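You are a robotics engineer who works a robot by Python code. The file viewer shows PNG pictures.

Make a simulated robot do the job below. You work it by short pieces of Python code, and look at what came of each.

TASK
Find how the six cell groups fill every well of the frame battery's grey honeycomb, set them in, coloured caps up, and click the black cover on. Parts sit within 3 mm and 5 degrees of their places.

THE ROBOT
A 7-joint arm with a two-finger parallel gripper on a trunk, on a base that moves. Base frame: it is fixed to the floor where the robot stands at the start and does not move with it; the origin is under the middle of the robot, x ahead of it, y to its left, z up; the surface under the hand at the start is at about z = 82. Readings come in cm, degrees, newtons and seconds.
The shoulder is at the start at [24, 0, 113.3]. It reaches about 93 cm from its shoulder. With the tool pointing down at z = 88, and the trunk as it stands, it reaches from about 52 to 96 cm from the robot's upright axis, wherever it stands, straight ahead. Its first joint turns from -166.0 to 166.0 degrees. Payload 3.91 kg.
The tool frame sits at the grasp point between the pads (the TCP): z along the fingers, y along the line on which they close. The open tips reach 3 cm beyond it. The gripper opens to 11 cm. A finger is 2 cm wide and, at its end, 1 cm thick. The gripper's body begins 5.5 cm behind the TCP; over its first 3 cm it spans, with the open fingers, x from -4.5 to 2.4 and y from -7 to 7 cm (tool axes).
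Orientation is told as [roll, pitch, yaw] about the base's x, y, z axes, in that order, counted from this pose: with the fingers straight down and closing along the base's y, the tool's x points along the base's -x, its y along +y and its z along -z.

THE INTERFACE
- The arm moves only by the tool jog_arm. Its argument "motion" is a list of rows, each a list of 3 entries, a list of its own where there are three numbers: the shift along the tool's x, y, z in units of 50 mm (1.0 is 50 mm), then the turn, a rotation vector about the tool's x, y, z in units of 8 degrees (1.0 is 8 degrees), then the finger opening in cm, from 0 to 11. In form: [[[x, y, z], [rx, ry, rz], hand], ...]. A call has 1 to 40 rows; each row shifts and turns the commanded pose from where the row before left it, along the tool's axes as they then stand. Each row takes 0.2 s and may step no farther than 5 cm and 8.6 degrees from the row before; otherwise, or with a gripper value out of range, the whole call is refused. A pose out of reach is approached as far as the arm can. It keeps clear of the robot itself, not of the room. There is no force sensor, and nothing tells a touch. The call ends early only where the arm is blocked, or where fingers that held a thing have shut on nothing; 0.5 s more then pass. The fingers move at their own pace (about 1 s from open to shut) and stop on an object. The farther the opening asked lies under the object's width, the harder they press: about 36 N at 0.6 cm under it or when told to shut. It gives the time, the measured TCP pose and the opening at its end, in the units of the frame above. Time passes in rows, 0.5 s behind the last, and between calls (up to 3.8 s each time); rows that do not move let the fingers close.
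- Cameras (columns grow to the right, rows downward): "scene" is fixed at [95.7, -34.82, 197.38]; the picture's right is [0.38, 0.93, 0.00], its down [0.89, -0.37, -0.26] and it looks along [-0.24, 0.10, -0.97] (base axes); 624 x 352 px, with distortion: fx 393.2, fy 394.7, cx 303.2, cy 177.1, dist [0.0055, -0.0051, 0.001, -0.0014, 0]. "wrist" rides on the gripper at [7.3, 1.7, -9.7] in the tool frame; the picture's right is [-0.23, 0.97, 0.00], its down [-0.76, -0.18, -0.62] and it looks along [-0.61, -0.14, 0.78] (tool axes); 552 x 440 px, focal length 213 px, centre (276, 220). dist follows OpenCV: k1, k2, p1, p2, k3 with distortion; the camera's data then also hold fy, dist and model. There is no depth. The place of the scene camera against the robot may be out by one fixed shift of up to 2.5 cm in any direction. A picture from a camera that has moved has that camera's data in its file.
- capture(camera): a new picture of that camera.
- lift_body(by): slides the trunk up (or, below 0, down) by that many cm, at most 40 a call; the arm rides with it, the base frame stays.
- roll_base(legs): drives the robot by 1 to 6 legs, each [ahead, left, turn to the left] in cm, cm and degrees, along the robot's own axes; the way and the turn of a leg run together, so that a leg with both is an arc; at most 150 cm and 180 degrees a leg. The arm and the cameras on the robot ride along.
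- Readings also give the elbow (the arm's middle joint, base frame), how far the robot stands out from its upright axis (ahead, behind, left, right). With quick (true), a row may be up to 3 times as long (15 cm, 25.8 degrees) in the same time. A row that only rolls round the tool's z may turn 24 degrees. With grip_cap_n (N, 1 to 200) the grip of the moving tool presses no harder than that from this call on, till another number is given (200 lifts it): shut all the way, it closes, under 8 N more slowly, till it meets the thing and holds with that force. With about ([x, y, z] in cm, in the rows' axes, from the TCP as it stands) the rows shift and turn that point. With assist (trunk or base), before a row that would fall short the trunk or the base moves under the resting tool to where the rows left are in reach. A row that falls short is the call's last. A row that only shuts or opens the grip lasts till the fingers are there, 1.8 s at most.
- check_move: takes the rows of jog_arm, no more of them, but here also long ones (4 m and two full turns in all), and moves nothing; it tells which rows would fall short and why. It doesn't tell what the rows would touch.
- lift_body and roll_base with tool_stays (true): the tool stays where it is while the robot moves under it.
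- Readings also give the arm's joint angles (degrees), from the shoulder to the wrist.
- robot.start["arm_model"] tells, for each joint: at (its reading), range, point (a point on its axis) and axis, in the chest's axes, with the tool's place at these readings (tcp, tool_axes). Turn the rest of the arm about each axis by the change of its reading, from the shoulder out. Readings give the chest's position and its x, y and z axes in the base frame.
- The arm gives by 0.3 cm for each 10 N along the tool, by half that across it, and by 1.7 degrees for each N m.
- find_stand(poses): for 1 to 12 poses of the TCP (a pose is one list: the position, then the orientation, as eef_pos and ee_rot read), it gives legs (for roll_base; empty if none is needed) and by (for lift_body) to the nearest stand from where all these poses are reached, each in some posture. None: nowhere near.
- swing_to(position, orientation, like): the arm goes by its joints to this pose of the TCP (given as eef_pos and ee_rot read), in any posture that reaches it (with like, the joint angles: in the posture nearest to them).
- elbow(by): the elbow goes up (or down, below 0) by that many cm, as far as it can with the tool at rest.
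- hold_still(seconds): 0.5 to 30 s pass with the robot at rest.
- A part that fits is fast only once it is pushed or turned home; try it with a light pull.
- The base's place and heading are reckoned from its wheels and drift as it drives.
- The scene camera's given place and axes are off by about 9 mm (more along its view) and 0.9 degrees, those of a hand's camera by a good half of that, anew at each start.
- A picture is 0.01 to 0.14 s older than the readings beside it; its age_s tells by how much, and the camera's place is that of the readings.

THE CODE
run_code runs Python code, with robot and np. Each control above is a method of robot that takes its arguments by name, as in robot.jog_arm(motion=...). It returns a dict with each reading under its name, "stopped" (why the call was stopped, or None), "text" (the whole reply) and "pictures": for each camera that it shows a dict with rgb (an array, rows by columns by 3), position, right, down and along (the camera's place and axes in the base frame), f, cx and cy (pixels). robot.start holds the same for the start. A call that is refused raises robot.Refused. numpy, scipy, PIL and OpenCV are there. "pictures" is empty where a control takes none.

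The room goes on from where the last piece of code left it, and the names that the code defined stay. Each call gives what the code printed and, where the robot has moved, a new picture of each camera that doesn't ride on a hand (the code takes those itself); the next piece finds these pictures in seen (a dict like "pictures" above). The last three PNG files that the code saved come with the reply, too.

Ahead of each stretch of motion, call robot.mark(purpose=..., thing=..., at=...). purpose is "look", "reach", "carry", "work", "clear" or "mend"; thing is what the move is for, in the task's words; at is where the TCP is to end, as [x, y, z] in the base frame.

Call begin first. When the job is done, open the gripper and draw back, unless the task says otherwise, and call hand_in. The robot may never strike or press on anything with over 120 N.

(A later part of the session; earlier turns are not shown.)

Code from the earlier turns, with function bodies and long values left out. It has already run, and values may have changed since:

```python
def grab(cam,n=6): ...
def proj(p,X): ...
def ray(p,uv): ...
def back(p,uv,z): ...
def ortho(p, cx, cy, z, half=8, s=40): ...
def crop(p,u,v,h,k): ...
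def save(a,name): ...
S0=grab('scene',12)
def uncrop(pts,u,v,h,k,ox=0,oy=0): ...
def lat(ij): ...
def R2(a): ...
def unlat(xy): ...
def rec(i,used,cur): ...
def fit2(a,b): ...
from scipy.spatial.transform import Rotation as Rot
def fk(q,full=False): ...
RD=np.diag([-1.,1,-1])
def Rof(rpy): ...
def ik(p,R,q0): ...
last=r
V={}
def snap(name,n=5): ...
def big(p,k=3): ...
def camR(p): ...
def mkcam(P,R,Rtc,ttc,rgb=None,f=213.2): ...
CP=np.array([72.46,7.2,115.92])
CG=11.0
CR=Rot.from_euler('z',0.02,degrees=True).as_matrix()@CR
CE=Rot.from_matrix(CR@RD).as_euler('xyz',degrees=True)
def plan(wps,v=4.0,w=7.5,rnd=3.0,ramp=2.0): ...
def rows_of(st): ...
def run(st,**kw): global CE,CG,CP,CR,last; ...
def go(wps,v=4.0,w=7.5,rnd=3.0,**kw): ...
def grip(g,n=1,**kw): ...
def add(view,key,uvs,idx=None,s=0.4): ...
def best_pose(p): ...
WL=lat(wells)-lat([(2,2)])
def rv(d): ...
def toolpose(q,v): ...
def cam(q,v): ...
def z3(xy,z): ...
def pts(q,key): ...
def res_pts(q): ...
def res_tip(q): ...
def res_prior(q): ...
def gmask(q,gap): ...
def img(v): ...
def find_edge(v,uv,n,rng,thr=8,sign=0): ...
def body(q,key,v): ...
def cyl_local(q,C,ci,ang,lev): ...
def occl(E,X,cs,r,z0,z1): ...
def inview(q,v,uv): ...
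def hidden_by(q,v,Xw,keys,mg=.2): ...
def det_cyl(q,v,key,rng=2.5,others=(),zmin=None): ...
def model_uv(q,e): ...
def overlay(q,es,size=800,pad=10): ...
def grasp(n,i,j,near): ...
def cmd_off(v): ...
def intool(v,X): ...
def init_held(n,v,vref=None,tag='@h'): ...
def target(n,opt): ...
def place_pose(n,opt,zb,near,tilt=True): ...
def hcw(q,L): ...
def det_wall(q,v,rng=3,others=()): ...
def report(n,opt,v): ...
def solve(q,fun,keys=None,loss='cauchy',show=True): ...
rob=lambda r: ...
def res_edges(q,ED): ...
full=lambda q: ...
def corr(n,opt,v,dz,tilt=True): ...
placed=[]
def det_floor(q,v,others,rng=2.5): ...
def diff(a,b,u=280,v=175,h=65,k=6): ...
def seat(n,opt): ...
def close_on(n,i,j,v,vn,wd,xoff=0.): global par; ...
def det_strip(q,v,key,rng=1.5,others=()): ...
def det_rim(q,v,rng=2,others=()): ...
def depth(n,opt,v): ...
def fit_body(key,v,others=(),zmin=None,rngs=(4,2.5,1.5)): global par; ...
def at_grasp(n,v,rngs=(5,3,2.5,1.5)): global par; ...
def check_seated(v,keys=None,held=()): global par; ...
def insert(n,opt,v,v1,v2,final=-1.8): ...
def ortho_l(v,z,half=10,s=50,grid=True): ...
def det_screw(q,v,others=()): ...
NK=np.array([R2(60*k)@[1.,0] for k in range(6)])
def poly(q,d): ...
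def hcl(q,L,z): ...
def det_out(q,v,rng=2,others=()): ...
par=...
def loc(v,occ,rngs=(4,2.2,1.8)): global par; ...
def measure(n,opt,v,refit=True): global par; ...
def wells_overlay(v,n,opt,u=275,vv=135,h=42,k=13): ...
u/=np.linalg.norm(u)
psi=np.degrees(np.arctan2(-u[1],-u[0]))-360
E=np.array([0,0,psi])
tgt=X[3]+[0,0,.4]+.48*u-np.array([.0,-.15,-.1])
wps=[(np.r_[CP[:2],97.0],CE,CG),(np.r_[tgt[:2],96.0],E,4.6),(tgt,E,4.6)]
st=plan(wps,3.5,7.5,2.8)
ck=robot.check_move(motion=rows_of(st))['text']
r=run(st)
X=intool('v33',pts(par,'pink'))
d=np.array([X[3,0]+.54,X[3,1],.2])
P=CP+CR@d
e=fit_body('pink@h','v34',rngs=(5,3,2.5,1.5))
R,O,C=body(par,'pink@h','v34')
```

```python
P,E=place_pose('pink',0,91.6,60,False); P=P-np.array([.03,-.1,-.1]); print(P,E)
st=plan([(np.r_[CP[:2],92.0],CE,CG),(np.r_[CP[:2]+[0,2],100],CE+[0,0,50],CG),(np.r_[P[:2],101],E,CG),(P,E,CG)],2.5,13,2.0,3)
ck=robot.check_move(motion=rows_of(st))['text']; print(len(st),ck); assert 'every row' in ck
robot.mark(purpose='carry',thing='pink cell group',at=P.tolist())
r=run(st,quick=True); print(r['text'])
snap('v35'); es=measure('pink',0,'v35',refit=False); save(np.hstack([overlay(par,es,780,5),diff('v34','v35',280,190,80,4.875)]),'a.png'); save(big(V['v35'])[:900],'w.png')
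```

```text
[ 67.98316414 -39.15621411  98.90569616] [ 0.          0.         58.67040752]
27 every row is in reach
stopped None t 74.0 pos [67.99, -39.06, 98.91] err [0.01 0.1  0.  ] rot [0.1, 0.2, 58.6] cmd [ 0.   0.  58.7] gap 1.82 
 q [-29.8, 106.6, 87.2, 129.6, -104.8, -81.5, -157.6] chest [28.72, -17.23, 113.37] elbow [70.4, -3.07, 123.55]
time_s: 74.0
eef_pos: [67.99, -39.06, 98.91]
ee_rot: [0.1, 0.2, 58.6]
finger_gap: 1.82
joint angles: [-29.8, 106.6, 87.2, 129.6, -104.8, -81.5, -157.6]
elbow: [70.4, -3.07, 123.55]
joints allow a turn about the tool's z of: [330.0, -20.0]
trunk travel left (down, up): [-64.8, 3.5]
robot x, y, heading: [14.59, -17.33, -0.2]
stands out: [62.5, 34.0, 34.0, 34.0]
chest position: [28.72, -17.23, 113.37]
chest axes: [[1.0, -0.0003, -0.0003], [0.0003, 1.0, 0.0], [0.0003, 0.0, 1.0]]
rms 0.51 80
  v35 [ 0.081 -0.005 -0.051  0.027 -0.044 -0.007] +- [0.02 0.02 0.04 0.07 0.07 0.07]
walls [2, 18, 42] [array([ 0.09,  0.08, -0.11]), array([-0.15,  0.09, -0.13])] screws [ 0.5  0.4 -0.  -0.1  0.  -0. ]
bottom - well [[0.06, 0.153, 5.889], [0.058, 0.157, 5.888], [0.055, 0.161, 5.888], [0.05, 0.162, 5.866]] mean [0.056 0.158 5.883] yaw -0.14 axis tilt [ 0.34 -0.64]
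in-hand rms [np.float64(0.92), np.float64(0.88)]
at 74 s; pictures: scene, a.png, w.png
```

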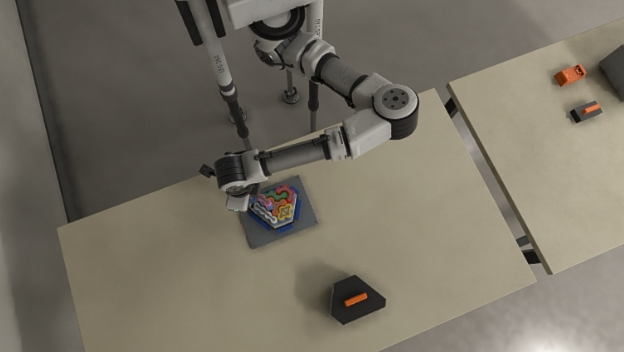

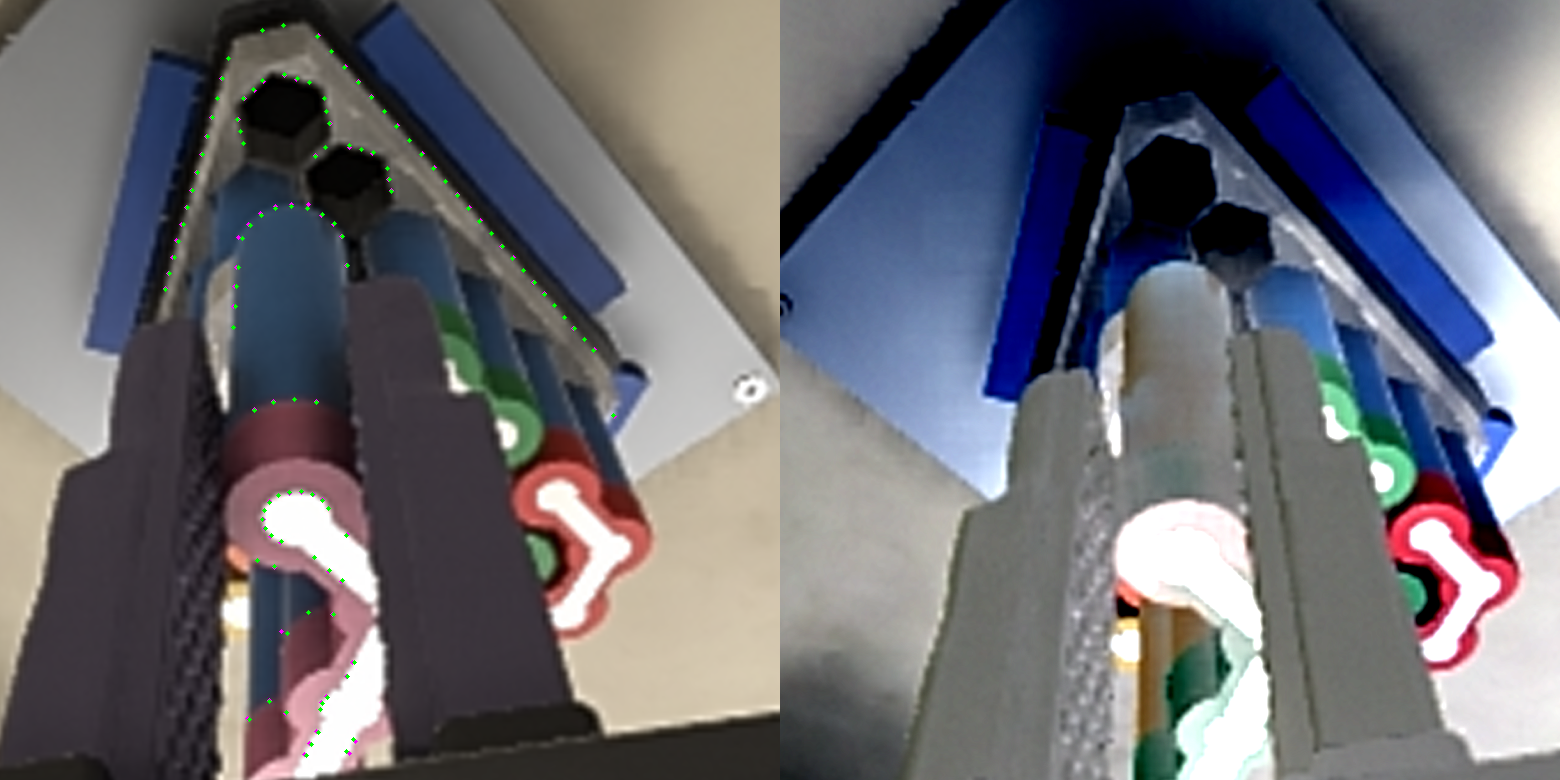

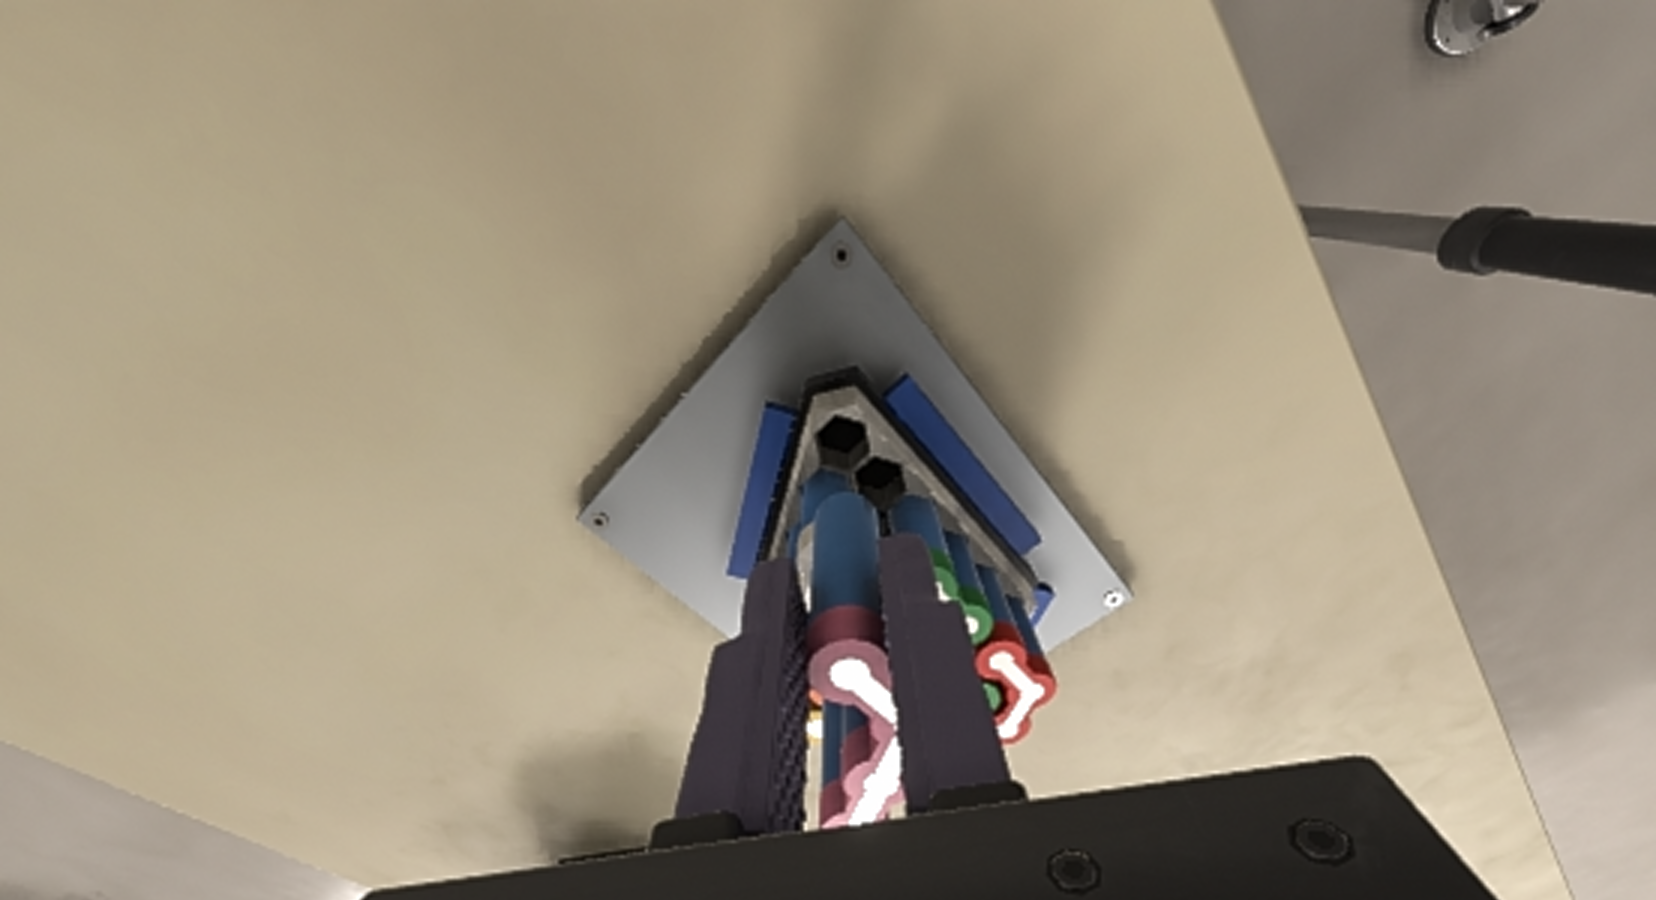

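```python
es=[f(par,v,'pink@h',1.5) for v in('v34','v35') for f in(det_cyl,det_strip)]
par=solve(par,lambda q:np.r_[res_edges(q,es),(q['pink@h'][3:5]-[.1,-.15])/.1],['pink@h']); report('pink',0,'v35')
P1,E=corr('pink',0,'v35',5.6,True); P,_=corr('pink',0,'v35',0.4,True); print(P1,P,E)
robot.mark(purpose='carry',thing='pink cell group',at=P.tolist())
run(np.array([np.r_[P1+(P-P1)*t,E,CG] for t in (0,.06,.16,.32,.52,.72,.9,1)]))
snap('v36'); es=measure('pink',0,'v36',refit=False); save(np.hstack([overlay(par,es,780,5),diff('v35','v36',280,190,80,4.875)]),'a.png')
```

```text
rms 0.78 113
  pink@h [ 3.147 -0.004 -0.439  0.275 -0.284 60.074] +- [0.02 0.   0.03 0.07 0.07 0.14]
bottom - well [[0.08, 0.085, 5.895], [0.075, 0.095, 5.896], [0.07, 0.104, 5.898], [0.059, 0.104, 5.89]] mean [0.071 0.097 5.895] yaw -0.3 axis tilt [ 0.18 -0.24]
[ 67.90405571 -39.23249552  98.61706527] [ 67.90405571 -39.23249552  93.41706527] [-0.27609093  0.10732364 58.97413837]
stopped None t 75.8 pos [67.94, -39.31, 93.44] err [ 0.04 -0.08  0.02] rot [-0.5, 0.3, 59.0] cmd [-0.3  0.1 59. ] gap 1.82 
 q [-28.0, 103.4, 95.2, 130.8, -96.6, -77.0, -160.5] chest [28.71, -17.24, 113.38] elbow [71.5, -3.92, 121.06]
rms 0.4 43
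  v36 [ 0.01   0.065 -0.036 -0.003 -0.001  0.025] +- [0.02 0.02 0.04 0.07 0.08 0.08]
walls [0, 0, 25] [array([ 0.02,  0.02, -0.07]), array([-0.26, -0.11,  0.04])] screws [ 0.3  0.3  0.1 -0.3  0.2  0.1]
bottom - well [[-0.056, -0.066, 0.444], [-0.053, -0.072, 0.44], [-0.05, -0.077, 0.436], [-0.043, -0.077, 0.439]] mean [-0.05  -0.073  0.44 ] yaw 0.17 axis tilt [-0.2   0.11]
in-hand rms [np.float64(0.94), np.float64(0.7)]
at 76 s; pictures: scene, a.png
```

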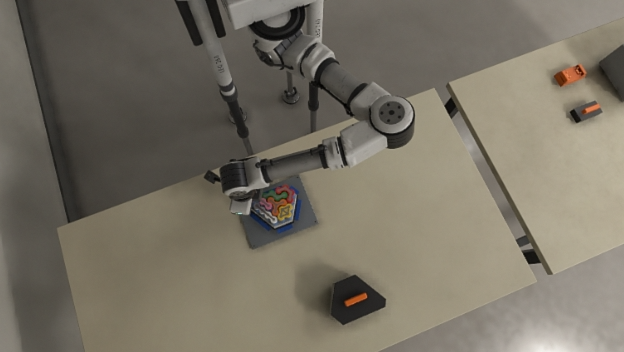

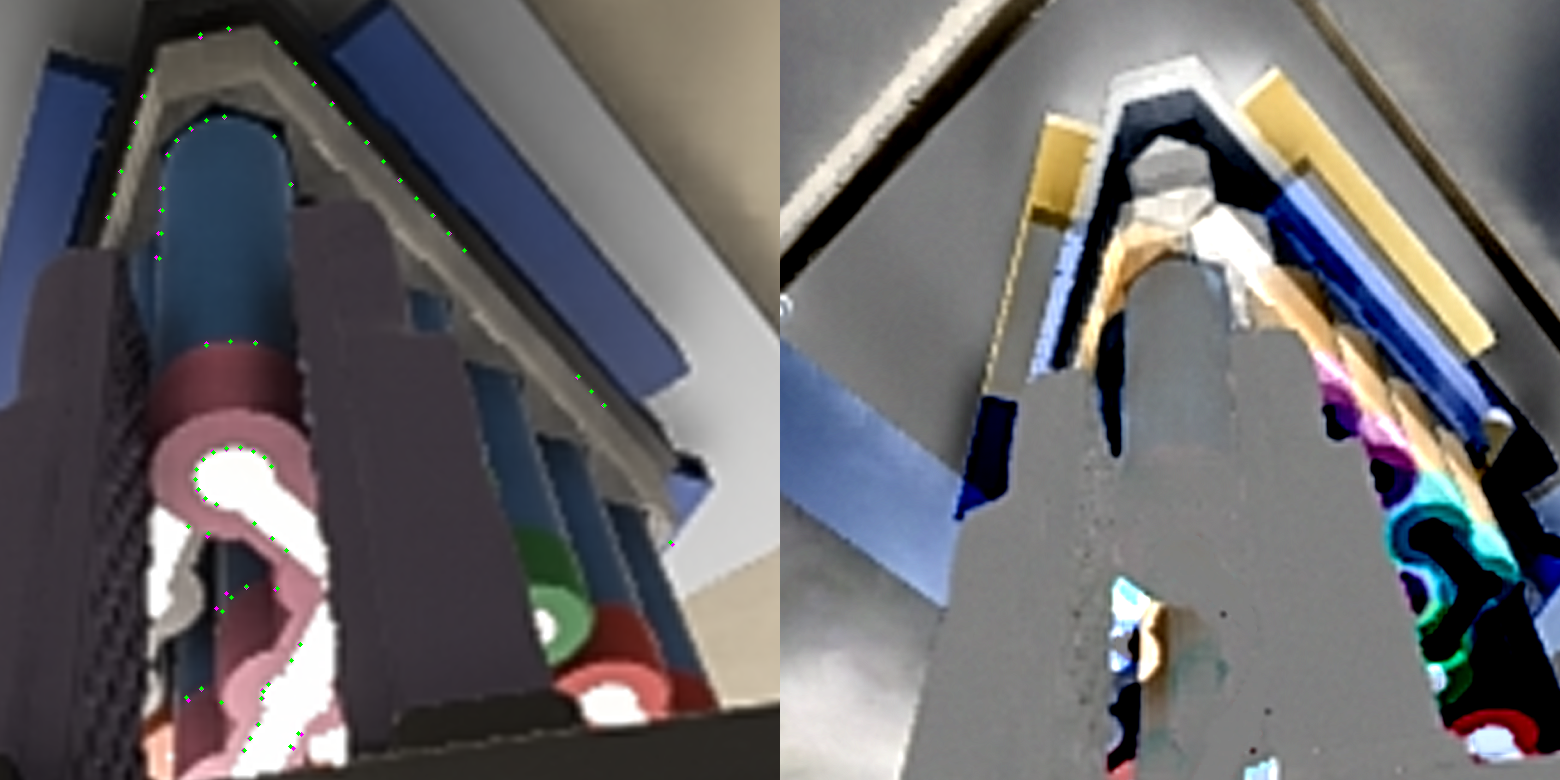

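```python
es=insert('pink',0,'v36','v37','v38',final=-1.83); vv=es[0]['v']; save(np.hstack([overlay(par,es,780,5),diff('v36',vv,280,190,80,4.875)]),'a.png')
```

```text
stopped None t 77.0 pos [67.92, -39.2, 92.32] err [-0.03 -0.04 -0.03] rot [-0.5, 0.3, 59.0] cmd [-0.3  0.1 58.8] gap 1.82 
 q [-27.8, 102.5, 96.8, 130.8, -94.9, -76.5, -160.8] chest [28.72, -17.24, 113.38] elbow [71.49, -3.99, 120.79]
rms 0.29 41
  v37 [-0.009  0.011 -0.008  0.011  0.009  0.013] +- [0.02 0.02 0.03 0.07 0.08 0.07]
walls [0, 0, 23] [array([ 0.02,  0.  , -0.08]), array([-0.25, -0.12,  0.23])] screws [ 0.2  0.2 -0.1 -0.   0.4 -0.2]
bottom - well [[-0.014, -0.003, -0.636], [-0.011, -0.009, -0.641], [-0.007, -0.015, -0.646], [-0.001, -0.015, -0.642]] mean [-0.008 -0.01  -0.641] yaw 0.19 axis tilt [-0.21  0.1 ]
in-hand rms [np.float64(1.0), np.float64(0.74)]
stopped None t 78.0 pos [67.83, -39.08, 91.18] err [-0.12  0.08  0.03] rot [-0.5, 0.3, 59.0] cmd [-0.3  0.1 58.8] gap 1.82 
 q [-27.6, 101.6, 98.2, 130.7, -93.3, -75.9, -161.0] chest [28.69, -17.24, 113.39] elbow [71.78, -3.99, 120.08]
rms 0.53 31
  v38 [ 0.088 -0.024 -0.005  0.006 -0.014 -0.023] +- [0.02 0.02 0.03 0.07 0.08 0.08]
walls [0, 0, 13] [array([0.02, 0.03, 0.07]), array([-0.25, -0.12,  0.24])] screws [-0.1  0.7 -0.9  0.1  0.2 -0.1]
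bottom - well [[-0.005, 0.026, -1.688], [-0.001, 0.02, -1.693], [0.002, 0.014, -1.698], [0.009, 0.014, -1.695]] mean [ 0.001  0.019 -1.694] yaw 0.2 axis tilt [-0.22  0.1 ]
in-hand rms [np.float64(0.76), np.float64(0.75)]
at 78 s; pictures: scene, a.png
```

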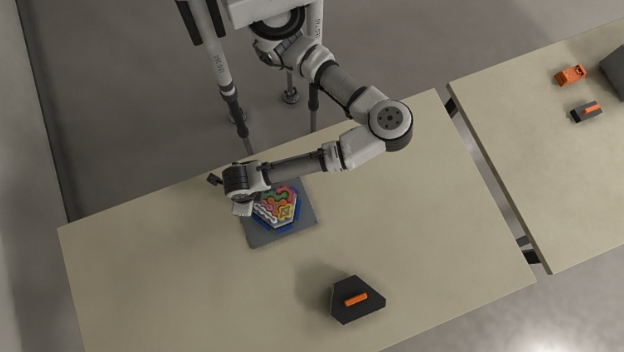

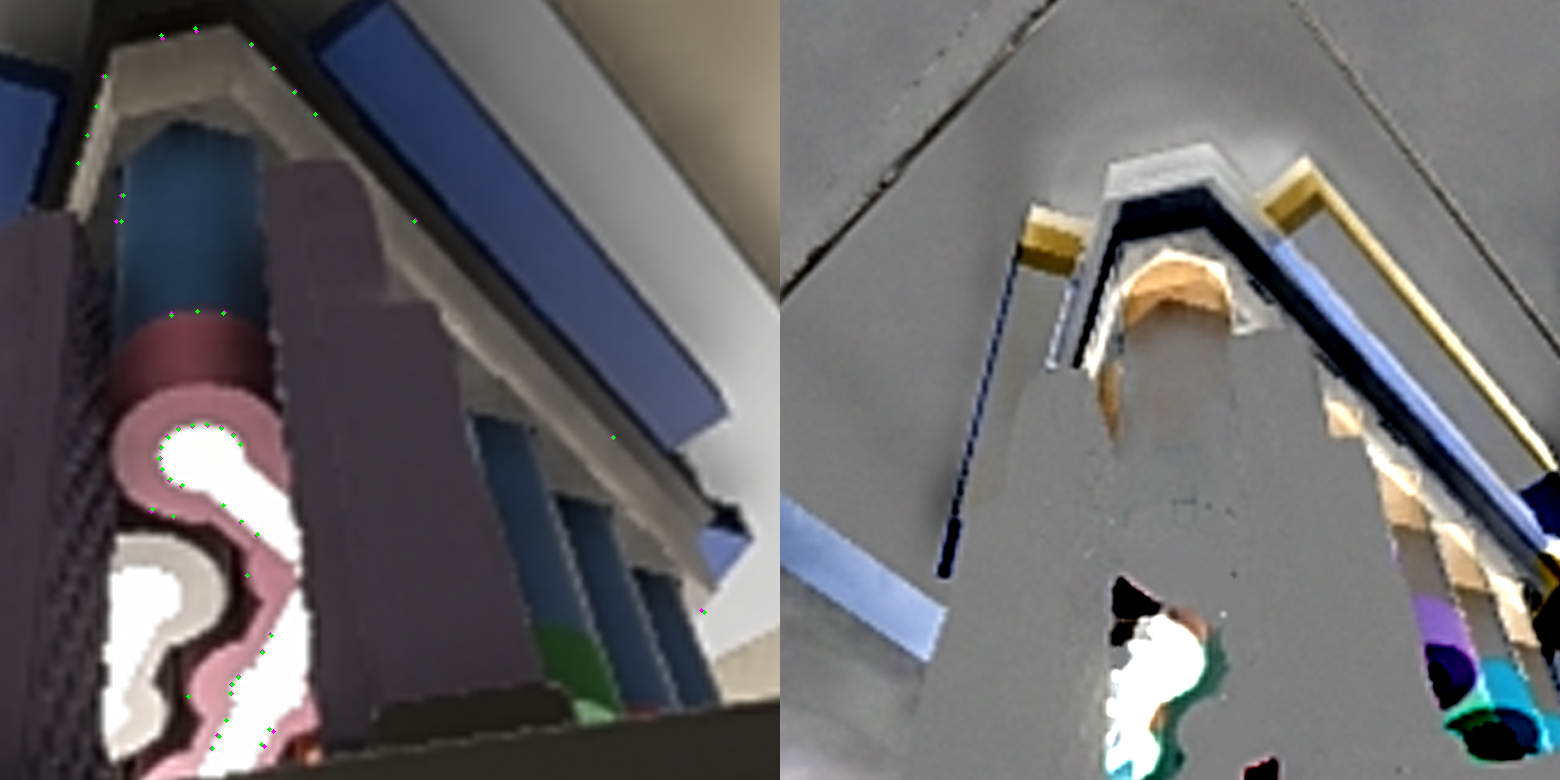

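```python
seat('pink',0)
print(poly(par,1.7).round(2))
cs=back(S0,uncrop([(1203,181),(1018,262),(988,543),(1095,636),(1478,466),(1482,402)],356,299,45,9,810),89.2); print(cs.round(1))
cS=back(cam(par,'S'),uncrop([(1203,181),(1018,262),(988,543),(1095,636),(1478,466),(1482,402)],356,299,45,9,810),89.2)[:,:2]
th,t=fit2(poly(par,1.7),cS); print(th,t,(poly(par,1.7)@R2(th).T+t-cS).round(2))
par['cov']=np.r_[t,par['ztop'][0]-par['cell'][1],0,0,th]; par['covd']=np.array([1.7,7.3])
def cbody(q,key,v):
    a=q[key]; R=Rot.from_euler('zyx',a[[5,4,3]],degrees=True).as_matrix()
    if '@h' in key: P,Rt=toolpose(q,v); Rt=Rt@RD; return Rt@R,P+Rt@a[:3]
    return R,a[:3]
def det_cov(q,v,key='cov',rng=3,others=(),thr=10,inner=False,step=.5):
    c=cam(q,v); R,O=cbody(q,key,v); E=R.T@(c['position']-O); Pg=poly(q,q['covd'][0]); face=[(E[:2]-Pg[k])@NK[k]>0 for k in range(6)]; L=[]
    for k in range(6):
        ln=np.linalg.norm(Pg[(k+1)%6]-Pg[k])
        for s in np.arange(.35,ln-.3,step)/ln:
            L.append((k,s,0 if face[k] else 1,0))
            if inner and face[k]: L.append((k,s,1,0))
        if face[k]!=face[k-1]: L+=[(k,0,h,1) for h in np.linspace(.08,.92,12)]
    L=np.array(L)
    def f(q,L,t=0):
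        R,O=cbody(q,key,v); Pg=poly(q,q['covd'][0]); k=L[:,0].astype(int); s=L[:,1]+t*(1-L[:,3])
        return np.c_[Pg[k]+(Pg[(k+1)%6]-Pg[k])*s[:,None],(L[:,2]+t*L[:,3])*q['covd'][1]]@R.T+O
    X=f(q,L); uv=proj(c,X); t=proj(c,f(q,L,.002))-uv; nn=np.c_[t[:,1],-t[:,0]]; nn/=np.linalg.norm(nn,axis=1)[:,None]
    m,ok=find_edge(v,uv,nn,rng,thr); ok&=inview(q,v,uv)&~hidden_by(q,v,X,others,.2)&((X-c['position'])@c['along']>2); L2=L[ok]
    return dict(v=v,fn=lambda q:f(q,L2),uv=m[ok],n=nn[ok],s=.25,L=L2)
CE_={}
for rng in (8,4,2):
    for v in ('S','v0','v20','v22','v26'): CE_[v]=det_cov(par,v,'cov',min(rng,2) if v in('S','v0') else rng)
    par=solve(par,lambda q:np.r_[res_edges(q,CE_.values()),q['cov'][3:5]/.1,q['v20']/.06,q['v26']/.06],['cov','covd','v20','v26'],show=rng==2)
save(np.hstack([overlay(par,CE_[v],520) for v in('S','v20','v26')]),'a.png')
hS=uncrop([(1103,420),(1297,342),(1316,390),(1130,472)],356,299,45,9,810)
for z in (90,91,92): H=back(cam(par,'S'),hS,z); R,O=cbody(par,'cov','S'); print(z,((H-O)@R).round(2).tolist(),H.mean(0))
print('centroid',(WL.mean(0)*par['pitch'][0]),poly(par,1.7).mean(0))
save(np.hstack([crop(V['v0'],208,255,30,12),crop(S0,356,299,20,18)]),'b.png')
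```

```text
[[ 5.21 -3.01]
 [ 5.21  3.01]
 [-1.76  7.04]
 [-5.21  5.04]
 [-5.21 -7.07]
 [-3.51 -8.05]]
[[ 99.  -21.3  89.2]
 [ 99.  -27.3  89.2]
 [105.9 -31.2  89.2]
 [109.3 -29.3  89.2]
 [109.3 -17.2  89.2]
 [107.8 -16.3  89.2]]
179.2959235435181 [102.63379123 -23.16684086] [[ 0.02  0.02]
 [-0.03  0.05]
 [ 0.04 -0.05]
 [ 0.01  0.07]
 [ 0.04 -0.1 ]
 [-0.09  0.01]]
rms 0.69 282
  cov [102.628 -23.227  81.868  -0.108  -0.082 178.887] +- [0.01 0.01 0.01 0.08 0.07 0.08]
  covd [1.705 7.536] +- [0.   0.01]
  v20 [ 0.043 -0.142 -0.069  0.007  0.037  0.006] +- [0.04 0.04 0.03 0.05 0.06 0.05]
  v26 [-0.03  -0.039  0.079  0.043  0.002 -0.005] +- [0.02 0.02 0.03 0.06 0.06 0.05]
90 [[0.16, 2.53, 8.13], [0.05, -3.62, 8.14], [-1.38, -3.59, 8.14], [-1.45, 2.37, 8.13]] [103.28295485 -22.6461306   90.        ]
91 [[0.22, 2.61, 9.13], [0.11, -3.48, 9.14], [-1.3, -3.45, 9.14], [-1.37, 2.45, 9.13]] [103.20834014 -22.75448812  91.        ]
92 [[0.29, 2.7, 10.13], [0.18, -3.34, 10.14], [-1.23, -3.31, 10.14], [-1.29, 2.54, 10.13]] [103.13372543 -22.86284565  92.        ]
centroid [-0.58572376 -0.25362583] [-0.87858564 -0.50725165]
at 78 s; pictures: a.png, b.png
```

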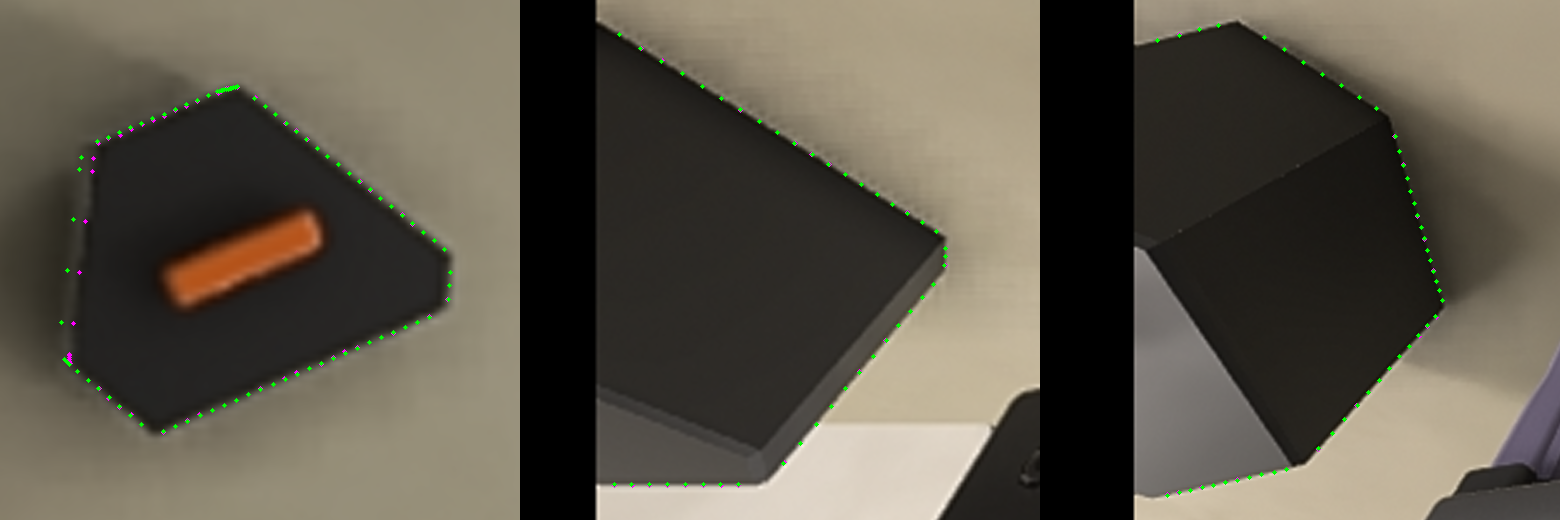

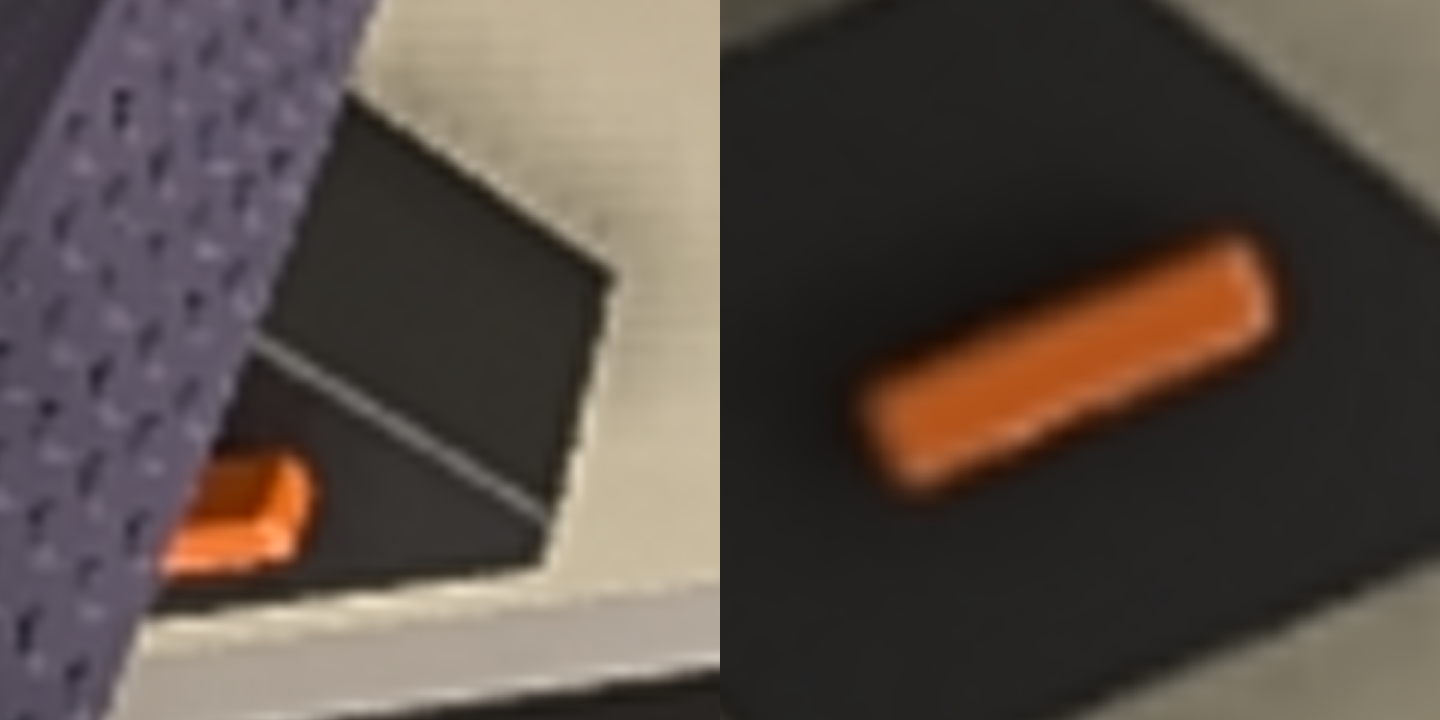

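```python
robot.mark(purpose='clear',thing='pink cell group',at=CP.tolist())
run(np.array([np.r_[CP-[0,0,.08],CE,3.0]]*3))
assert last['finger_gap']>2.6
snap('v39'); loc('v39',placed); check_seated('v39')
R,O=cbody(par,'cov','S'); hc=O+R@[-.59,-.25,par['covd'][1]]; E=np.array([0,0,par['cov'][5]-90]); tgt=hc+[0,0,6.0]-np.array([0,-.1,-.05]); print(hc,tgt,E)
st=plan([(np.r_[CP[:2],98.0],CE,CG),(np.r_[tgt[:2],98.0],E,4.0),(tgt,E,4.0)],3.5,7.5,2.5)
ck=robot.check_move(motion=rows_of(st))['text']; print(len(st),ck); assert 'every row' in ck
robot.mark(purpose='reach',thing='black cover',at=tgt.tolist())
run(st)
snap('v40'); par['v40']=np.zeros(6); V['S40']=grab('scene',10)
save(big(V['v40']),'w.png'); save(crop(V['S40'],275,208,36,12),'a.png')
```

```text
stopped None t 79.0 pos [68.02, -39.15, 91.04] err [ 0.07  0.01 -0.03] rot [-0.5, 0.3, 59.0] cmd [-0.3  0.1 58.8] gap 3.03 
 q [-27.6, 101.5, 98.4, 130.8, -93.0, -75.8, -161.0] chest [28.7, -17.23, 113.38] elbow [71.78, -3.99, 120.08]
rms 0.3 30
  v39 [-0.013  0.052 -0.007  0.009 -0.001 -0.037] +- [0.02 0.02 0.03 0.07 0.08 0.08]
walls [0, 0, 12] [array([ 0.04,  0.07, -0.03]), array([-0.28, -0.09,  0.22])] screws [ 0.2  0.4 -0.3  0.1 -0.2 -0. ]
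orange@s [ 71.98 -32.78  90.63  -0.    -0.   118.84] d [0. 0. 0. 0. 0. 0.] [0, 0]
green@s [ 69.26 -32.11  90.77  -0.    -0.    -1.19] d [-0.06  0.07  0.11 -0.   -0.   -0.01] [0, 2]
yellow@s [ 74.61 -31.27  90.66  -0.     0.    58.83] d [0. 0. 0. 0. 0. 0.] [0, 0]
red@s [ 69.77 -28.86  90.68   0.     0.    -1.08] d [0. 0. 0. 0. 0. 0.] [0, 0]
white@s [ 72.35 -36.58  91.11  -0.21   0.61 -61.17] d [-0.36 -0.32  0.44 -0.21  0.61 -0.08] [23, 8]
pink@s [ 69.57 -36.54  90.86  -0.34  -0.09 118.98] d [-0.06 -0.08  0.19 -0.34 -0.09  0.06] [39, 27]
[103.2124072  -22.9742148   89.40390796] [103.2124072  -22.8742148   95.45390796] [ 0.          0.         88.88714921]
16 every row is in reach
stopped None t 82.7 pos [103.29, -23.0, 95.41] err [ 0.08 -0.13 -0.04] rot [0.2, 0.1, 88.7] cmd [ 0.   0.  88.9] gap 4.01 
 q [-26.7, 97.5, 97.7, 63.7, -100.4, -86.5, -124.9] chest [28.7, -17.23, 113.42] elbow [72.18, -4.39, 117.65]
at 83 s; pictures: scene, w.png, a.png
```

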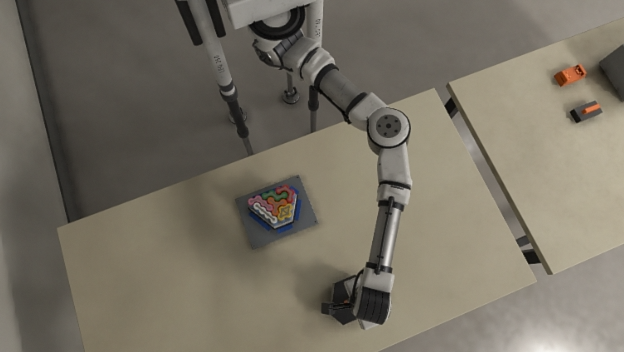

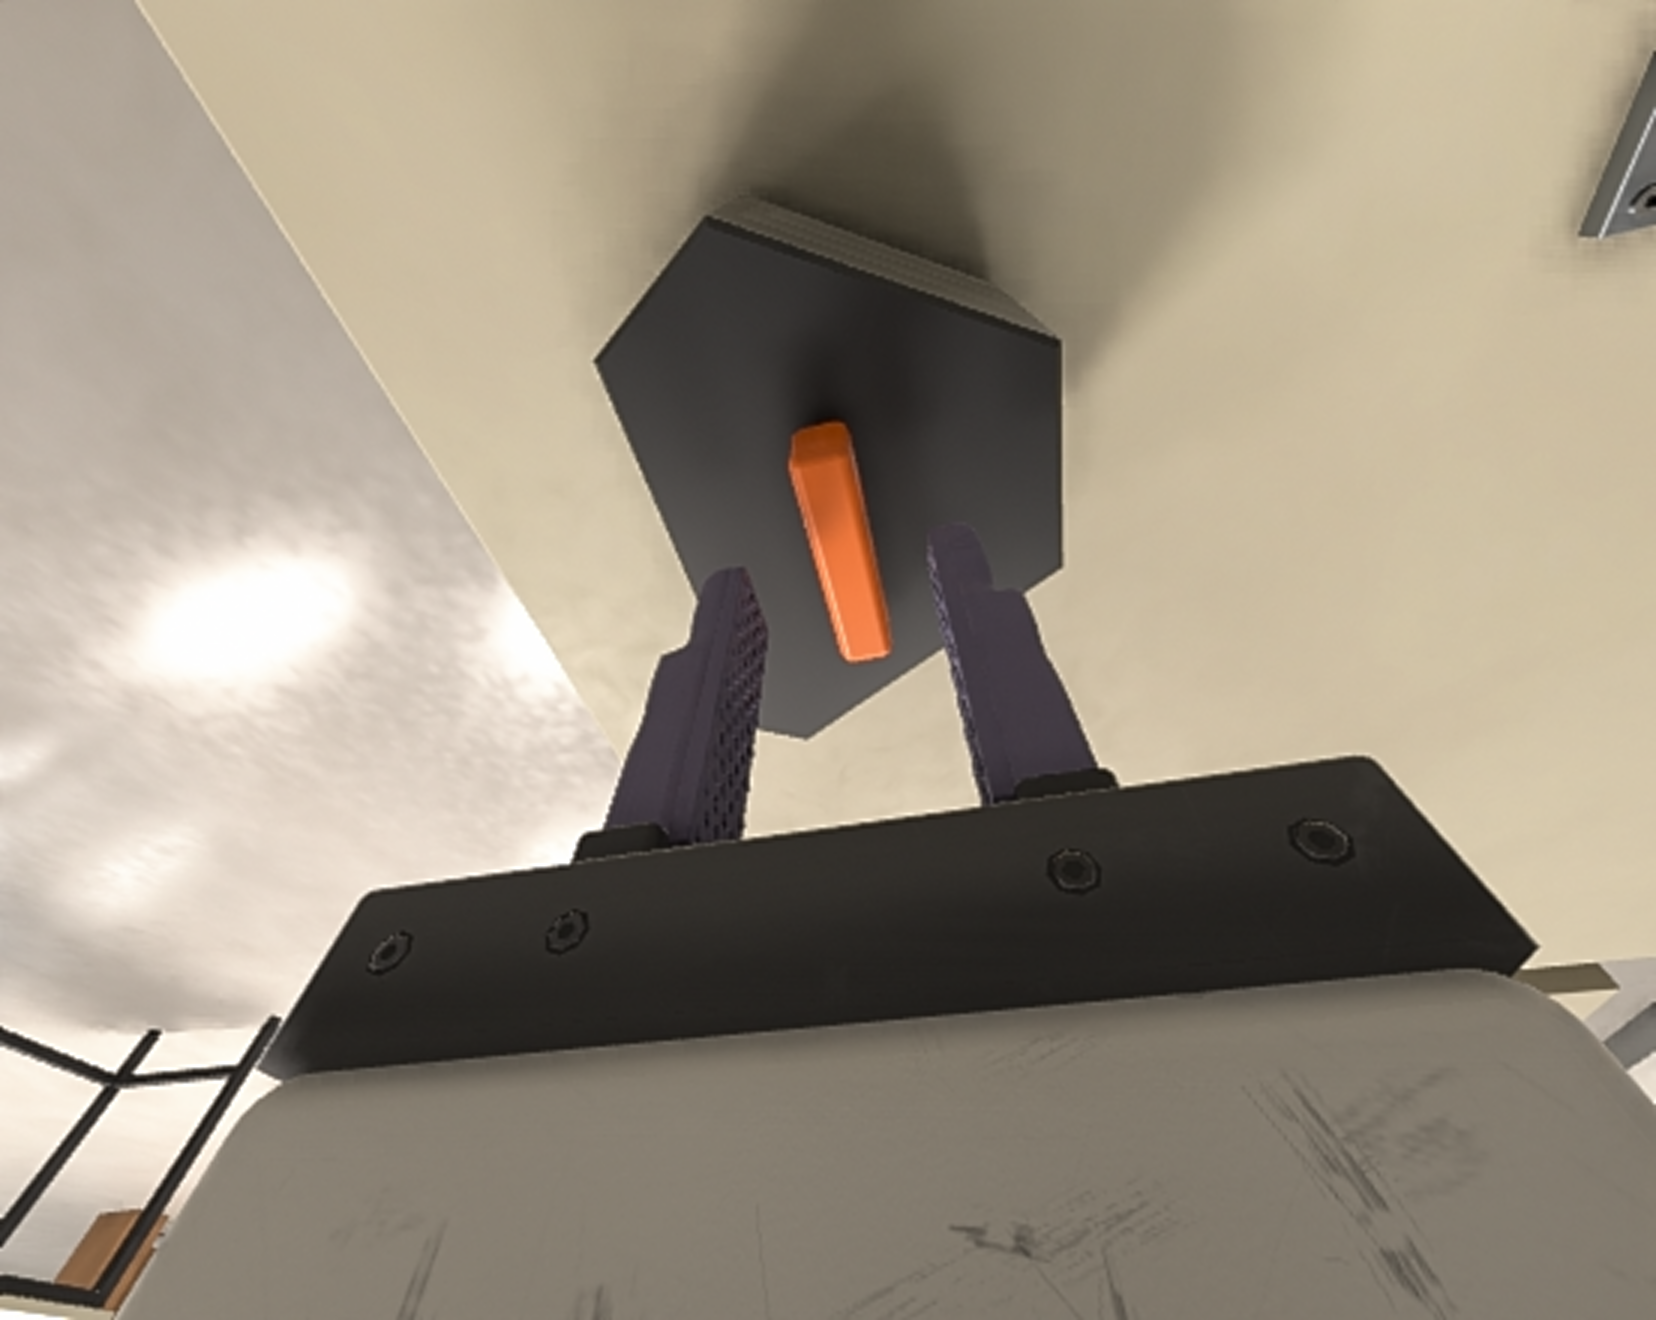

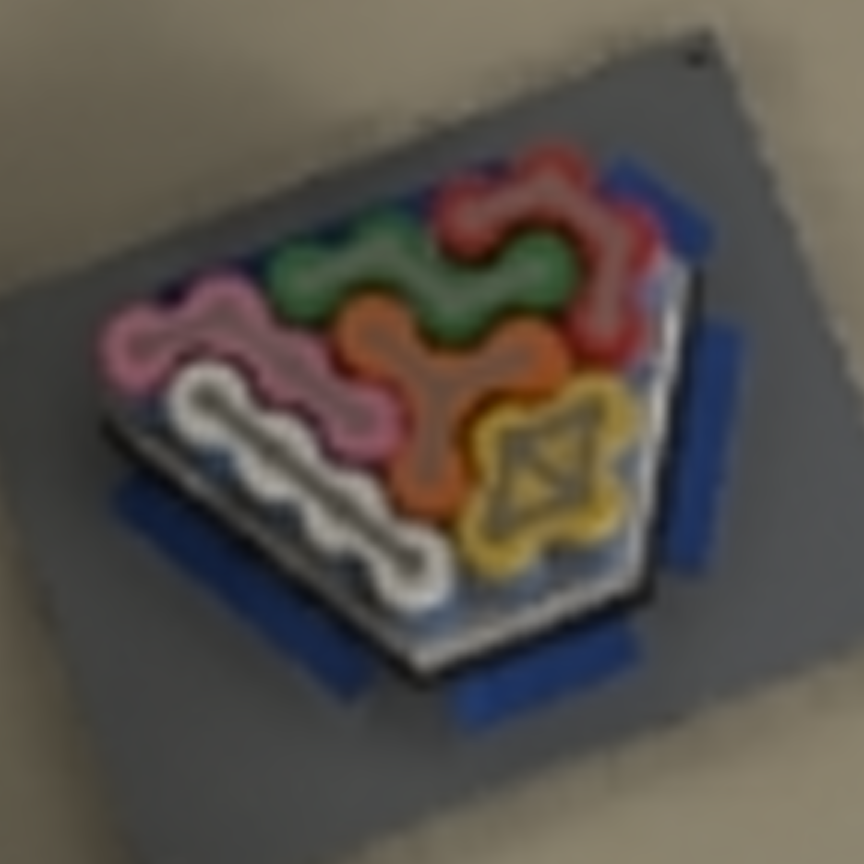

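```python
for v in ('v39','S40'):
    for k in placed:
        n=k[:-2]; opt={'orange':1,'white':1}.get(n,0); th,t,T=target(n,opt); a0=np.r_[t,par['well'][3]-1.78+par['cell'][1],0,0,th]; q={**par,k:a0}
        if v=='v39' and n not in('white','pink'): continue
        for rng in (2,1.2):
            es=[det_strip(q,v,k,rng)] if v=='v39' else [det_cyl(q,v,k,1.2,(),90.5)]
            q=solve(q,lambda q:np.r_[res_edges(q,es),(q[k]-a0)/np.array([.005,.005,1,.01,.01,.01] if v=='v39' else [1,1,.001,.01,.01,1])],[k],show=False)
        print(v,k,(q[k]-a0).round(2),len(es[0]['uv']))
for rng in (5,3,2):
    CE_['v40']=det_cov(par,'v40','cov',rng,inner=True,thr=6)
    par=solve(par,lambda q:np.r_[res_edges(q,CE_.values()),q['cov'][3:5]/.05,q['v20']/.06,q['v26']/.06,q['v40']/.06],['cov','covd','v20','v26','v40'],show=rng==2)
print(cmd_off('v40'))
save(np.hstack([overlay(par,CE_['v40'],810),crop(V['v40'],280,180,45,9)]),'a.png')
```

```text
v39 white@s [-0.  0.  0.  0. -0. -0.] 22
v39 pink@s [ 0.   -0.    0.08  0.   -0.    0.  ] 39
S40 orange@s [-0.06  0.04 -0.   -0.    0.   -0.48] 24
S40 green@s [ 0.07  0.1  -0.   -0.   -0.   -0.04] 21
S40 yellow@s [-0.03  0.09  0.    0.   -0.   -0.05] 21
S40 red@s [-0.09  0.2   0.   -0.    0.    0.06] 23
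S40 white@s [-0.08 -0.05  0.   -0.    0.    0.02] 28
S40 pink@s [-0.09 -0.05 -0.    0.    0.   -0.67] 27
rms 0.68 390
  cov [102.626 -23.225  81.866  -0.056  -0.022 178.962] +- [0.01 0.01 0.01 0.04 0.04 0.06]
  covd [1.704 7.534] +- [0.   0.01]
  v20 [ 0.045 -0.152 -0.075  0.005  0.049  0.013] +- [0.04 0.04 0.03 0.05 0.05 0.05]
  v26 [-0.025 -0.041  0.077  0.045  0.005 -0.002] +- [0.02 0.02 0.03 0.05 0.06 0.05]
  v40 [-0.094 -0.015  0.034  0.034 -0.002 -0.028] +- [0.01 0.01 0.02 0.05 0.05 0.05]
(array([ 0.00533217, -0.10106241,  0.00899473]), array([-0.09297061,  0.19679701, -0.14991401]))
at 83 s; pictures: a.png
```

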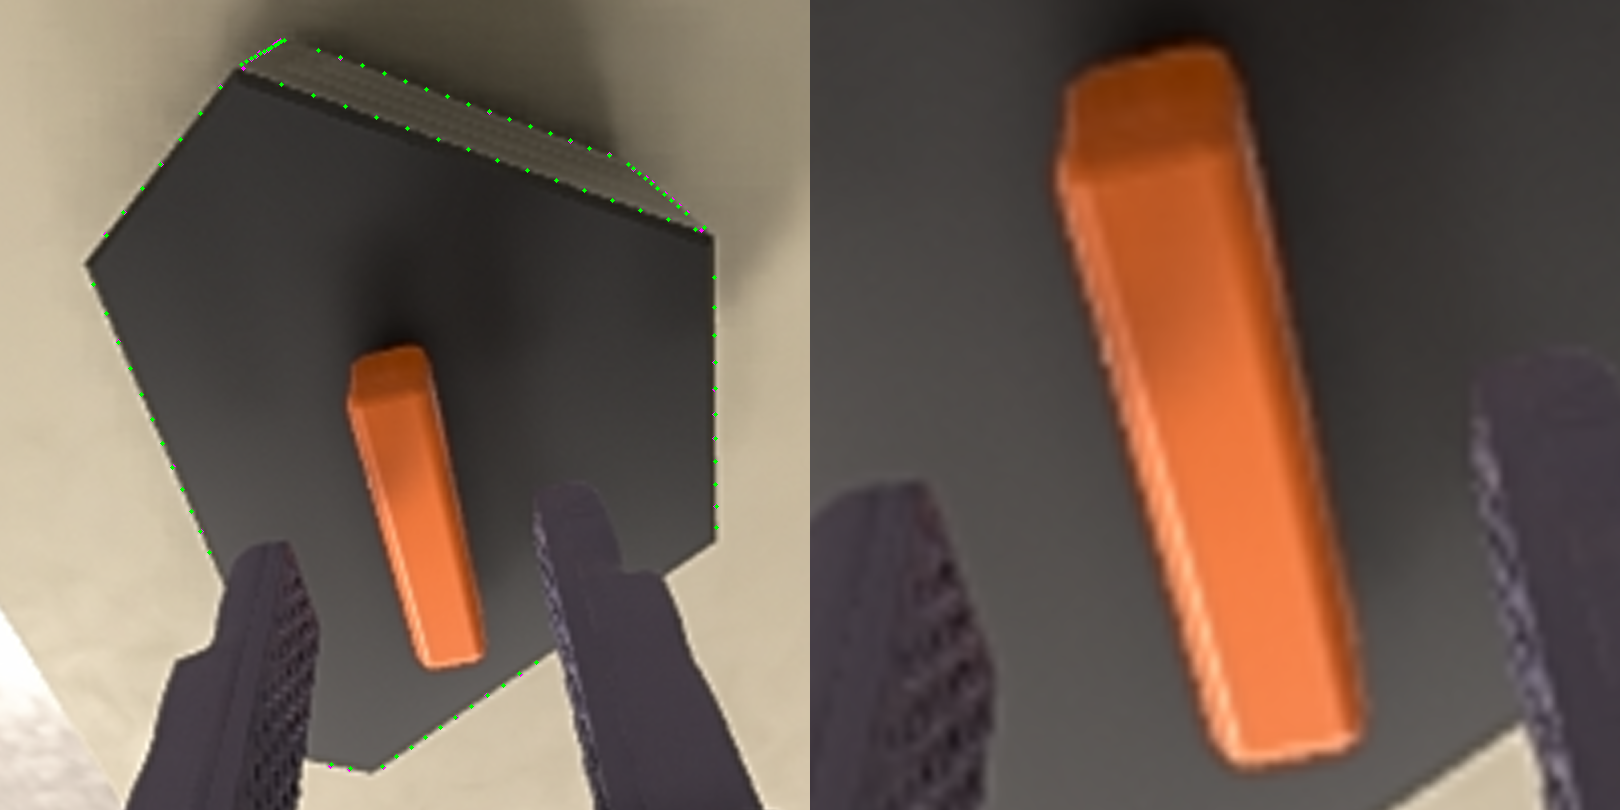

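```python
c=cam(par,'v40'); R,O=cbody(par,'cov','v40')
for z in (89.4,89.6): print(z,((back(c,uncrop([(1066,75),(1234,33)],280,180,45,9,810),z)-O)@R).round(2).tolist())
for z in (90.6,91,91.4): print(z,((back(c,uncrop([(1228,774),(1368,746),(1057,190)],280,180,45,9,810),z)-O)@R).round(2).tolist())
hb=back(c,uncrop([(1066,75),(1234,33)],280,180,45,9,810),89.5); hx=((hb-O)@R)[:,0].mean()
hc=O+R@[hx,-.25,7.6]; dP,dR=cmd_off('v40'); tgt=hc+[0,0,3.25]-dP; E=np.array([0,0,par['cov'][5]-90])-dR*[.7,.7,1]; print(hx,tgt,E)
robot.mark(purpose='reach',thing='black cover',at=tgt.tolist())
go([(tgt,E,3.0)],v=1.8)
snap('v41'); par['v41']=np.zeros(6)
for rng in (4,2):
    e=det_cov(par,'v41','cov',rng,inner=True,thr=6); par=solve(par,lambda q:np.r_[res_edges(q,[e]),q['v41']/.07],['v41'],show=rng==2)
print(intool('v41',hc),cmd_off('v41')); save(overlay(par,e,1000),'a.png')
```

```text
89.4 [[-1.22, 2.43, 7.53], [0.19, 2.44, 7.53]]
89.6 [[-1.19, 2.49, 7.73], [0.2, 2.51, 7.73]]
90.6 [[-1.32, -4.11, 8.74], [0.07, -4.08, 8.74], [-1.36, 1.97, 8.73]]
91 [[-1.26, -3.79, 9.14], [0.09, -3.76, 9.14], [-1.3, 2.12, 9.13]]
91.4 [[-1.19, -3.46, 9.54], [0.12, -3.44, 9.54], [-1.24, 2.27, 9.53]]
-0.5050996259692729 [103.12746637 -22.87598557  92.70678413] [ 0.06507943 -0.1377579  89.11195817]
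stopped None t 83.7 pos [103.2, -22.88, 92.62] err [ 0.07 -0.   -0.09] rot [0.0, -0.3, 89.1] cmd [ 0.1 -0.1 89.1] gap 3.02 
 q [-26.9, 95.3, 98.6, 64.6, -98.2, -84.7, -126.2] chest [28.7, -17.23, 113.42] elbow [72.23, -4.4, 115.85]
rms 0.6 104
  v41 [-0.129 -0.059  0.039  0.038 -0.009 -0.002] +- [0.01 0.   0.01 0.04 0.06 0.04]
[ 0.03939471 -0.06603129  3.22678174] (array([-0.06597472, -0.07801328, -0.01417765]), array([ 0.16838923, -0.167098  ,  0.05696282]))
at 84 s; pictures: scene, a.png
```

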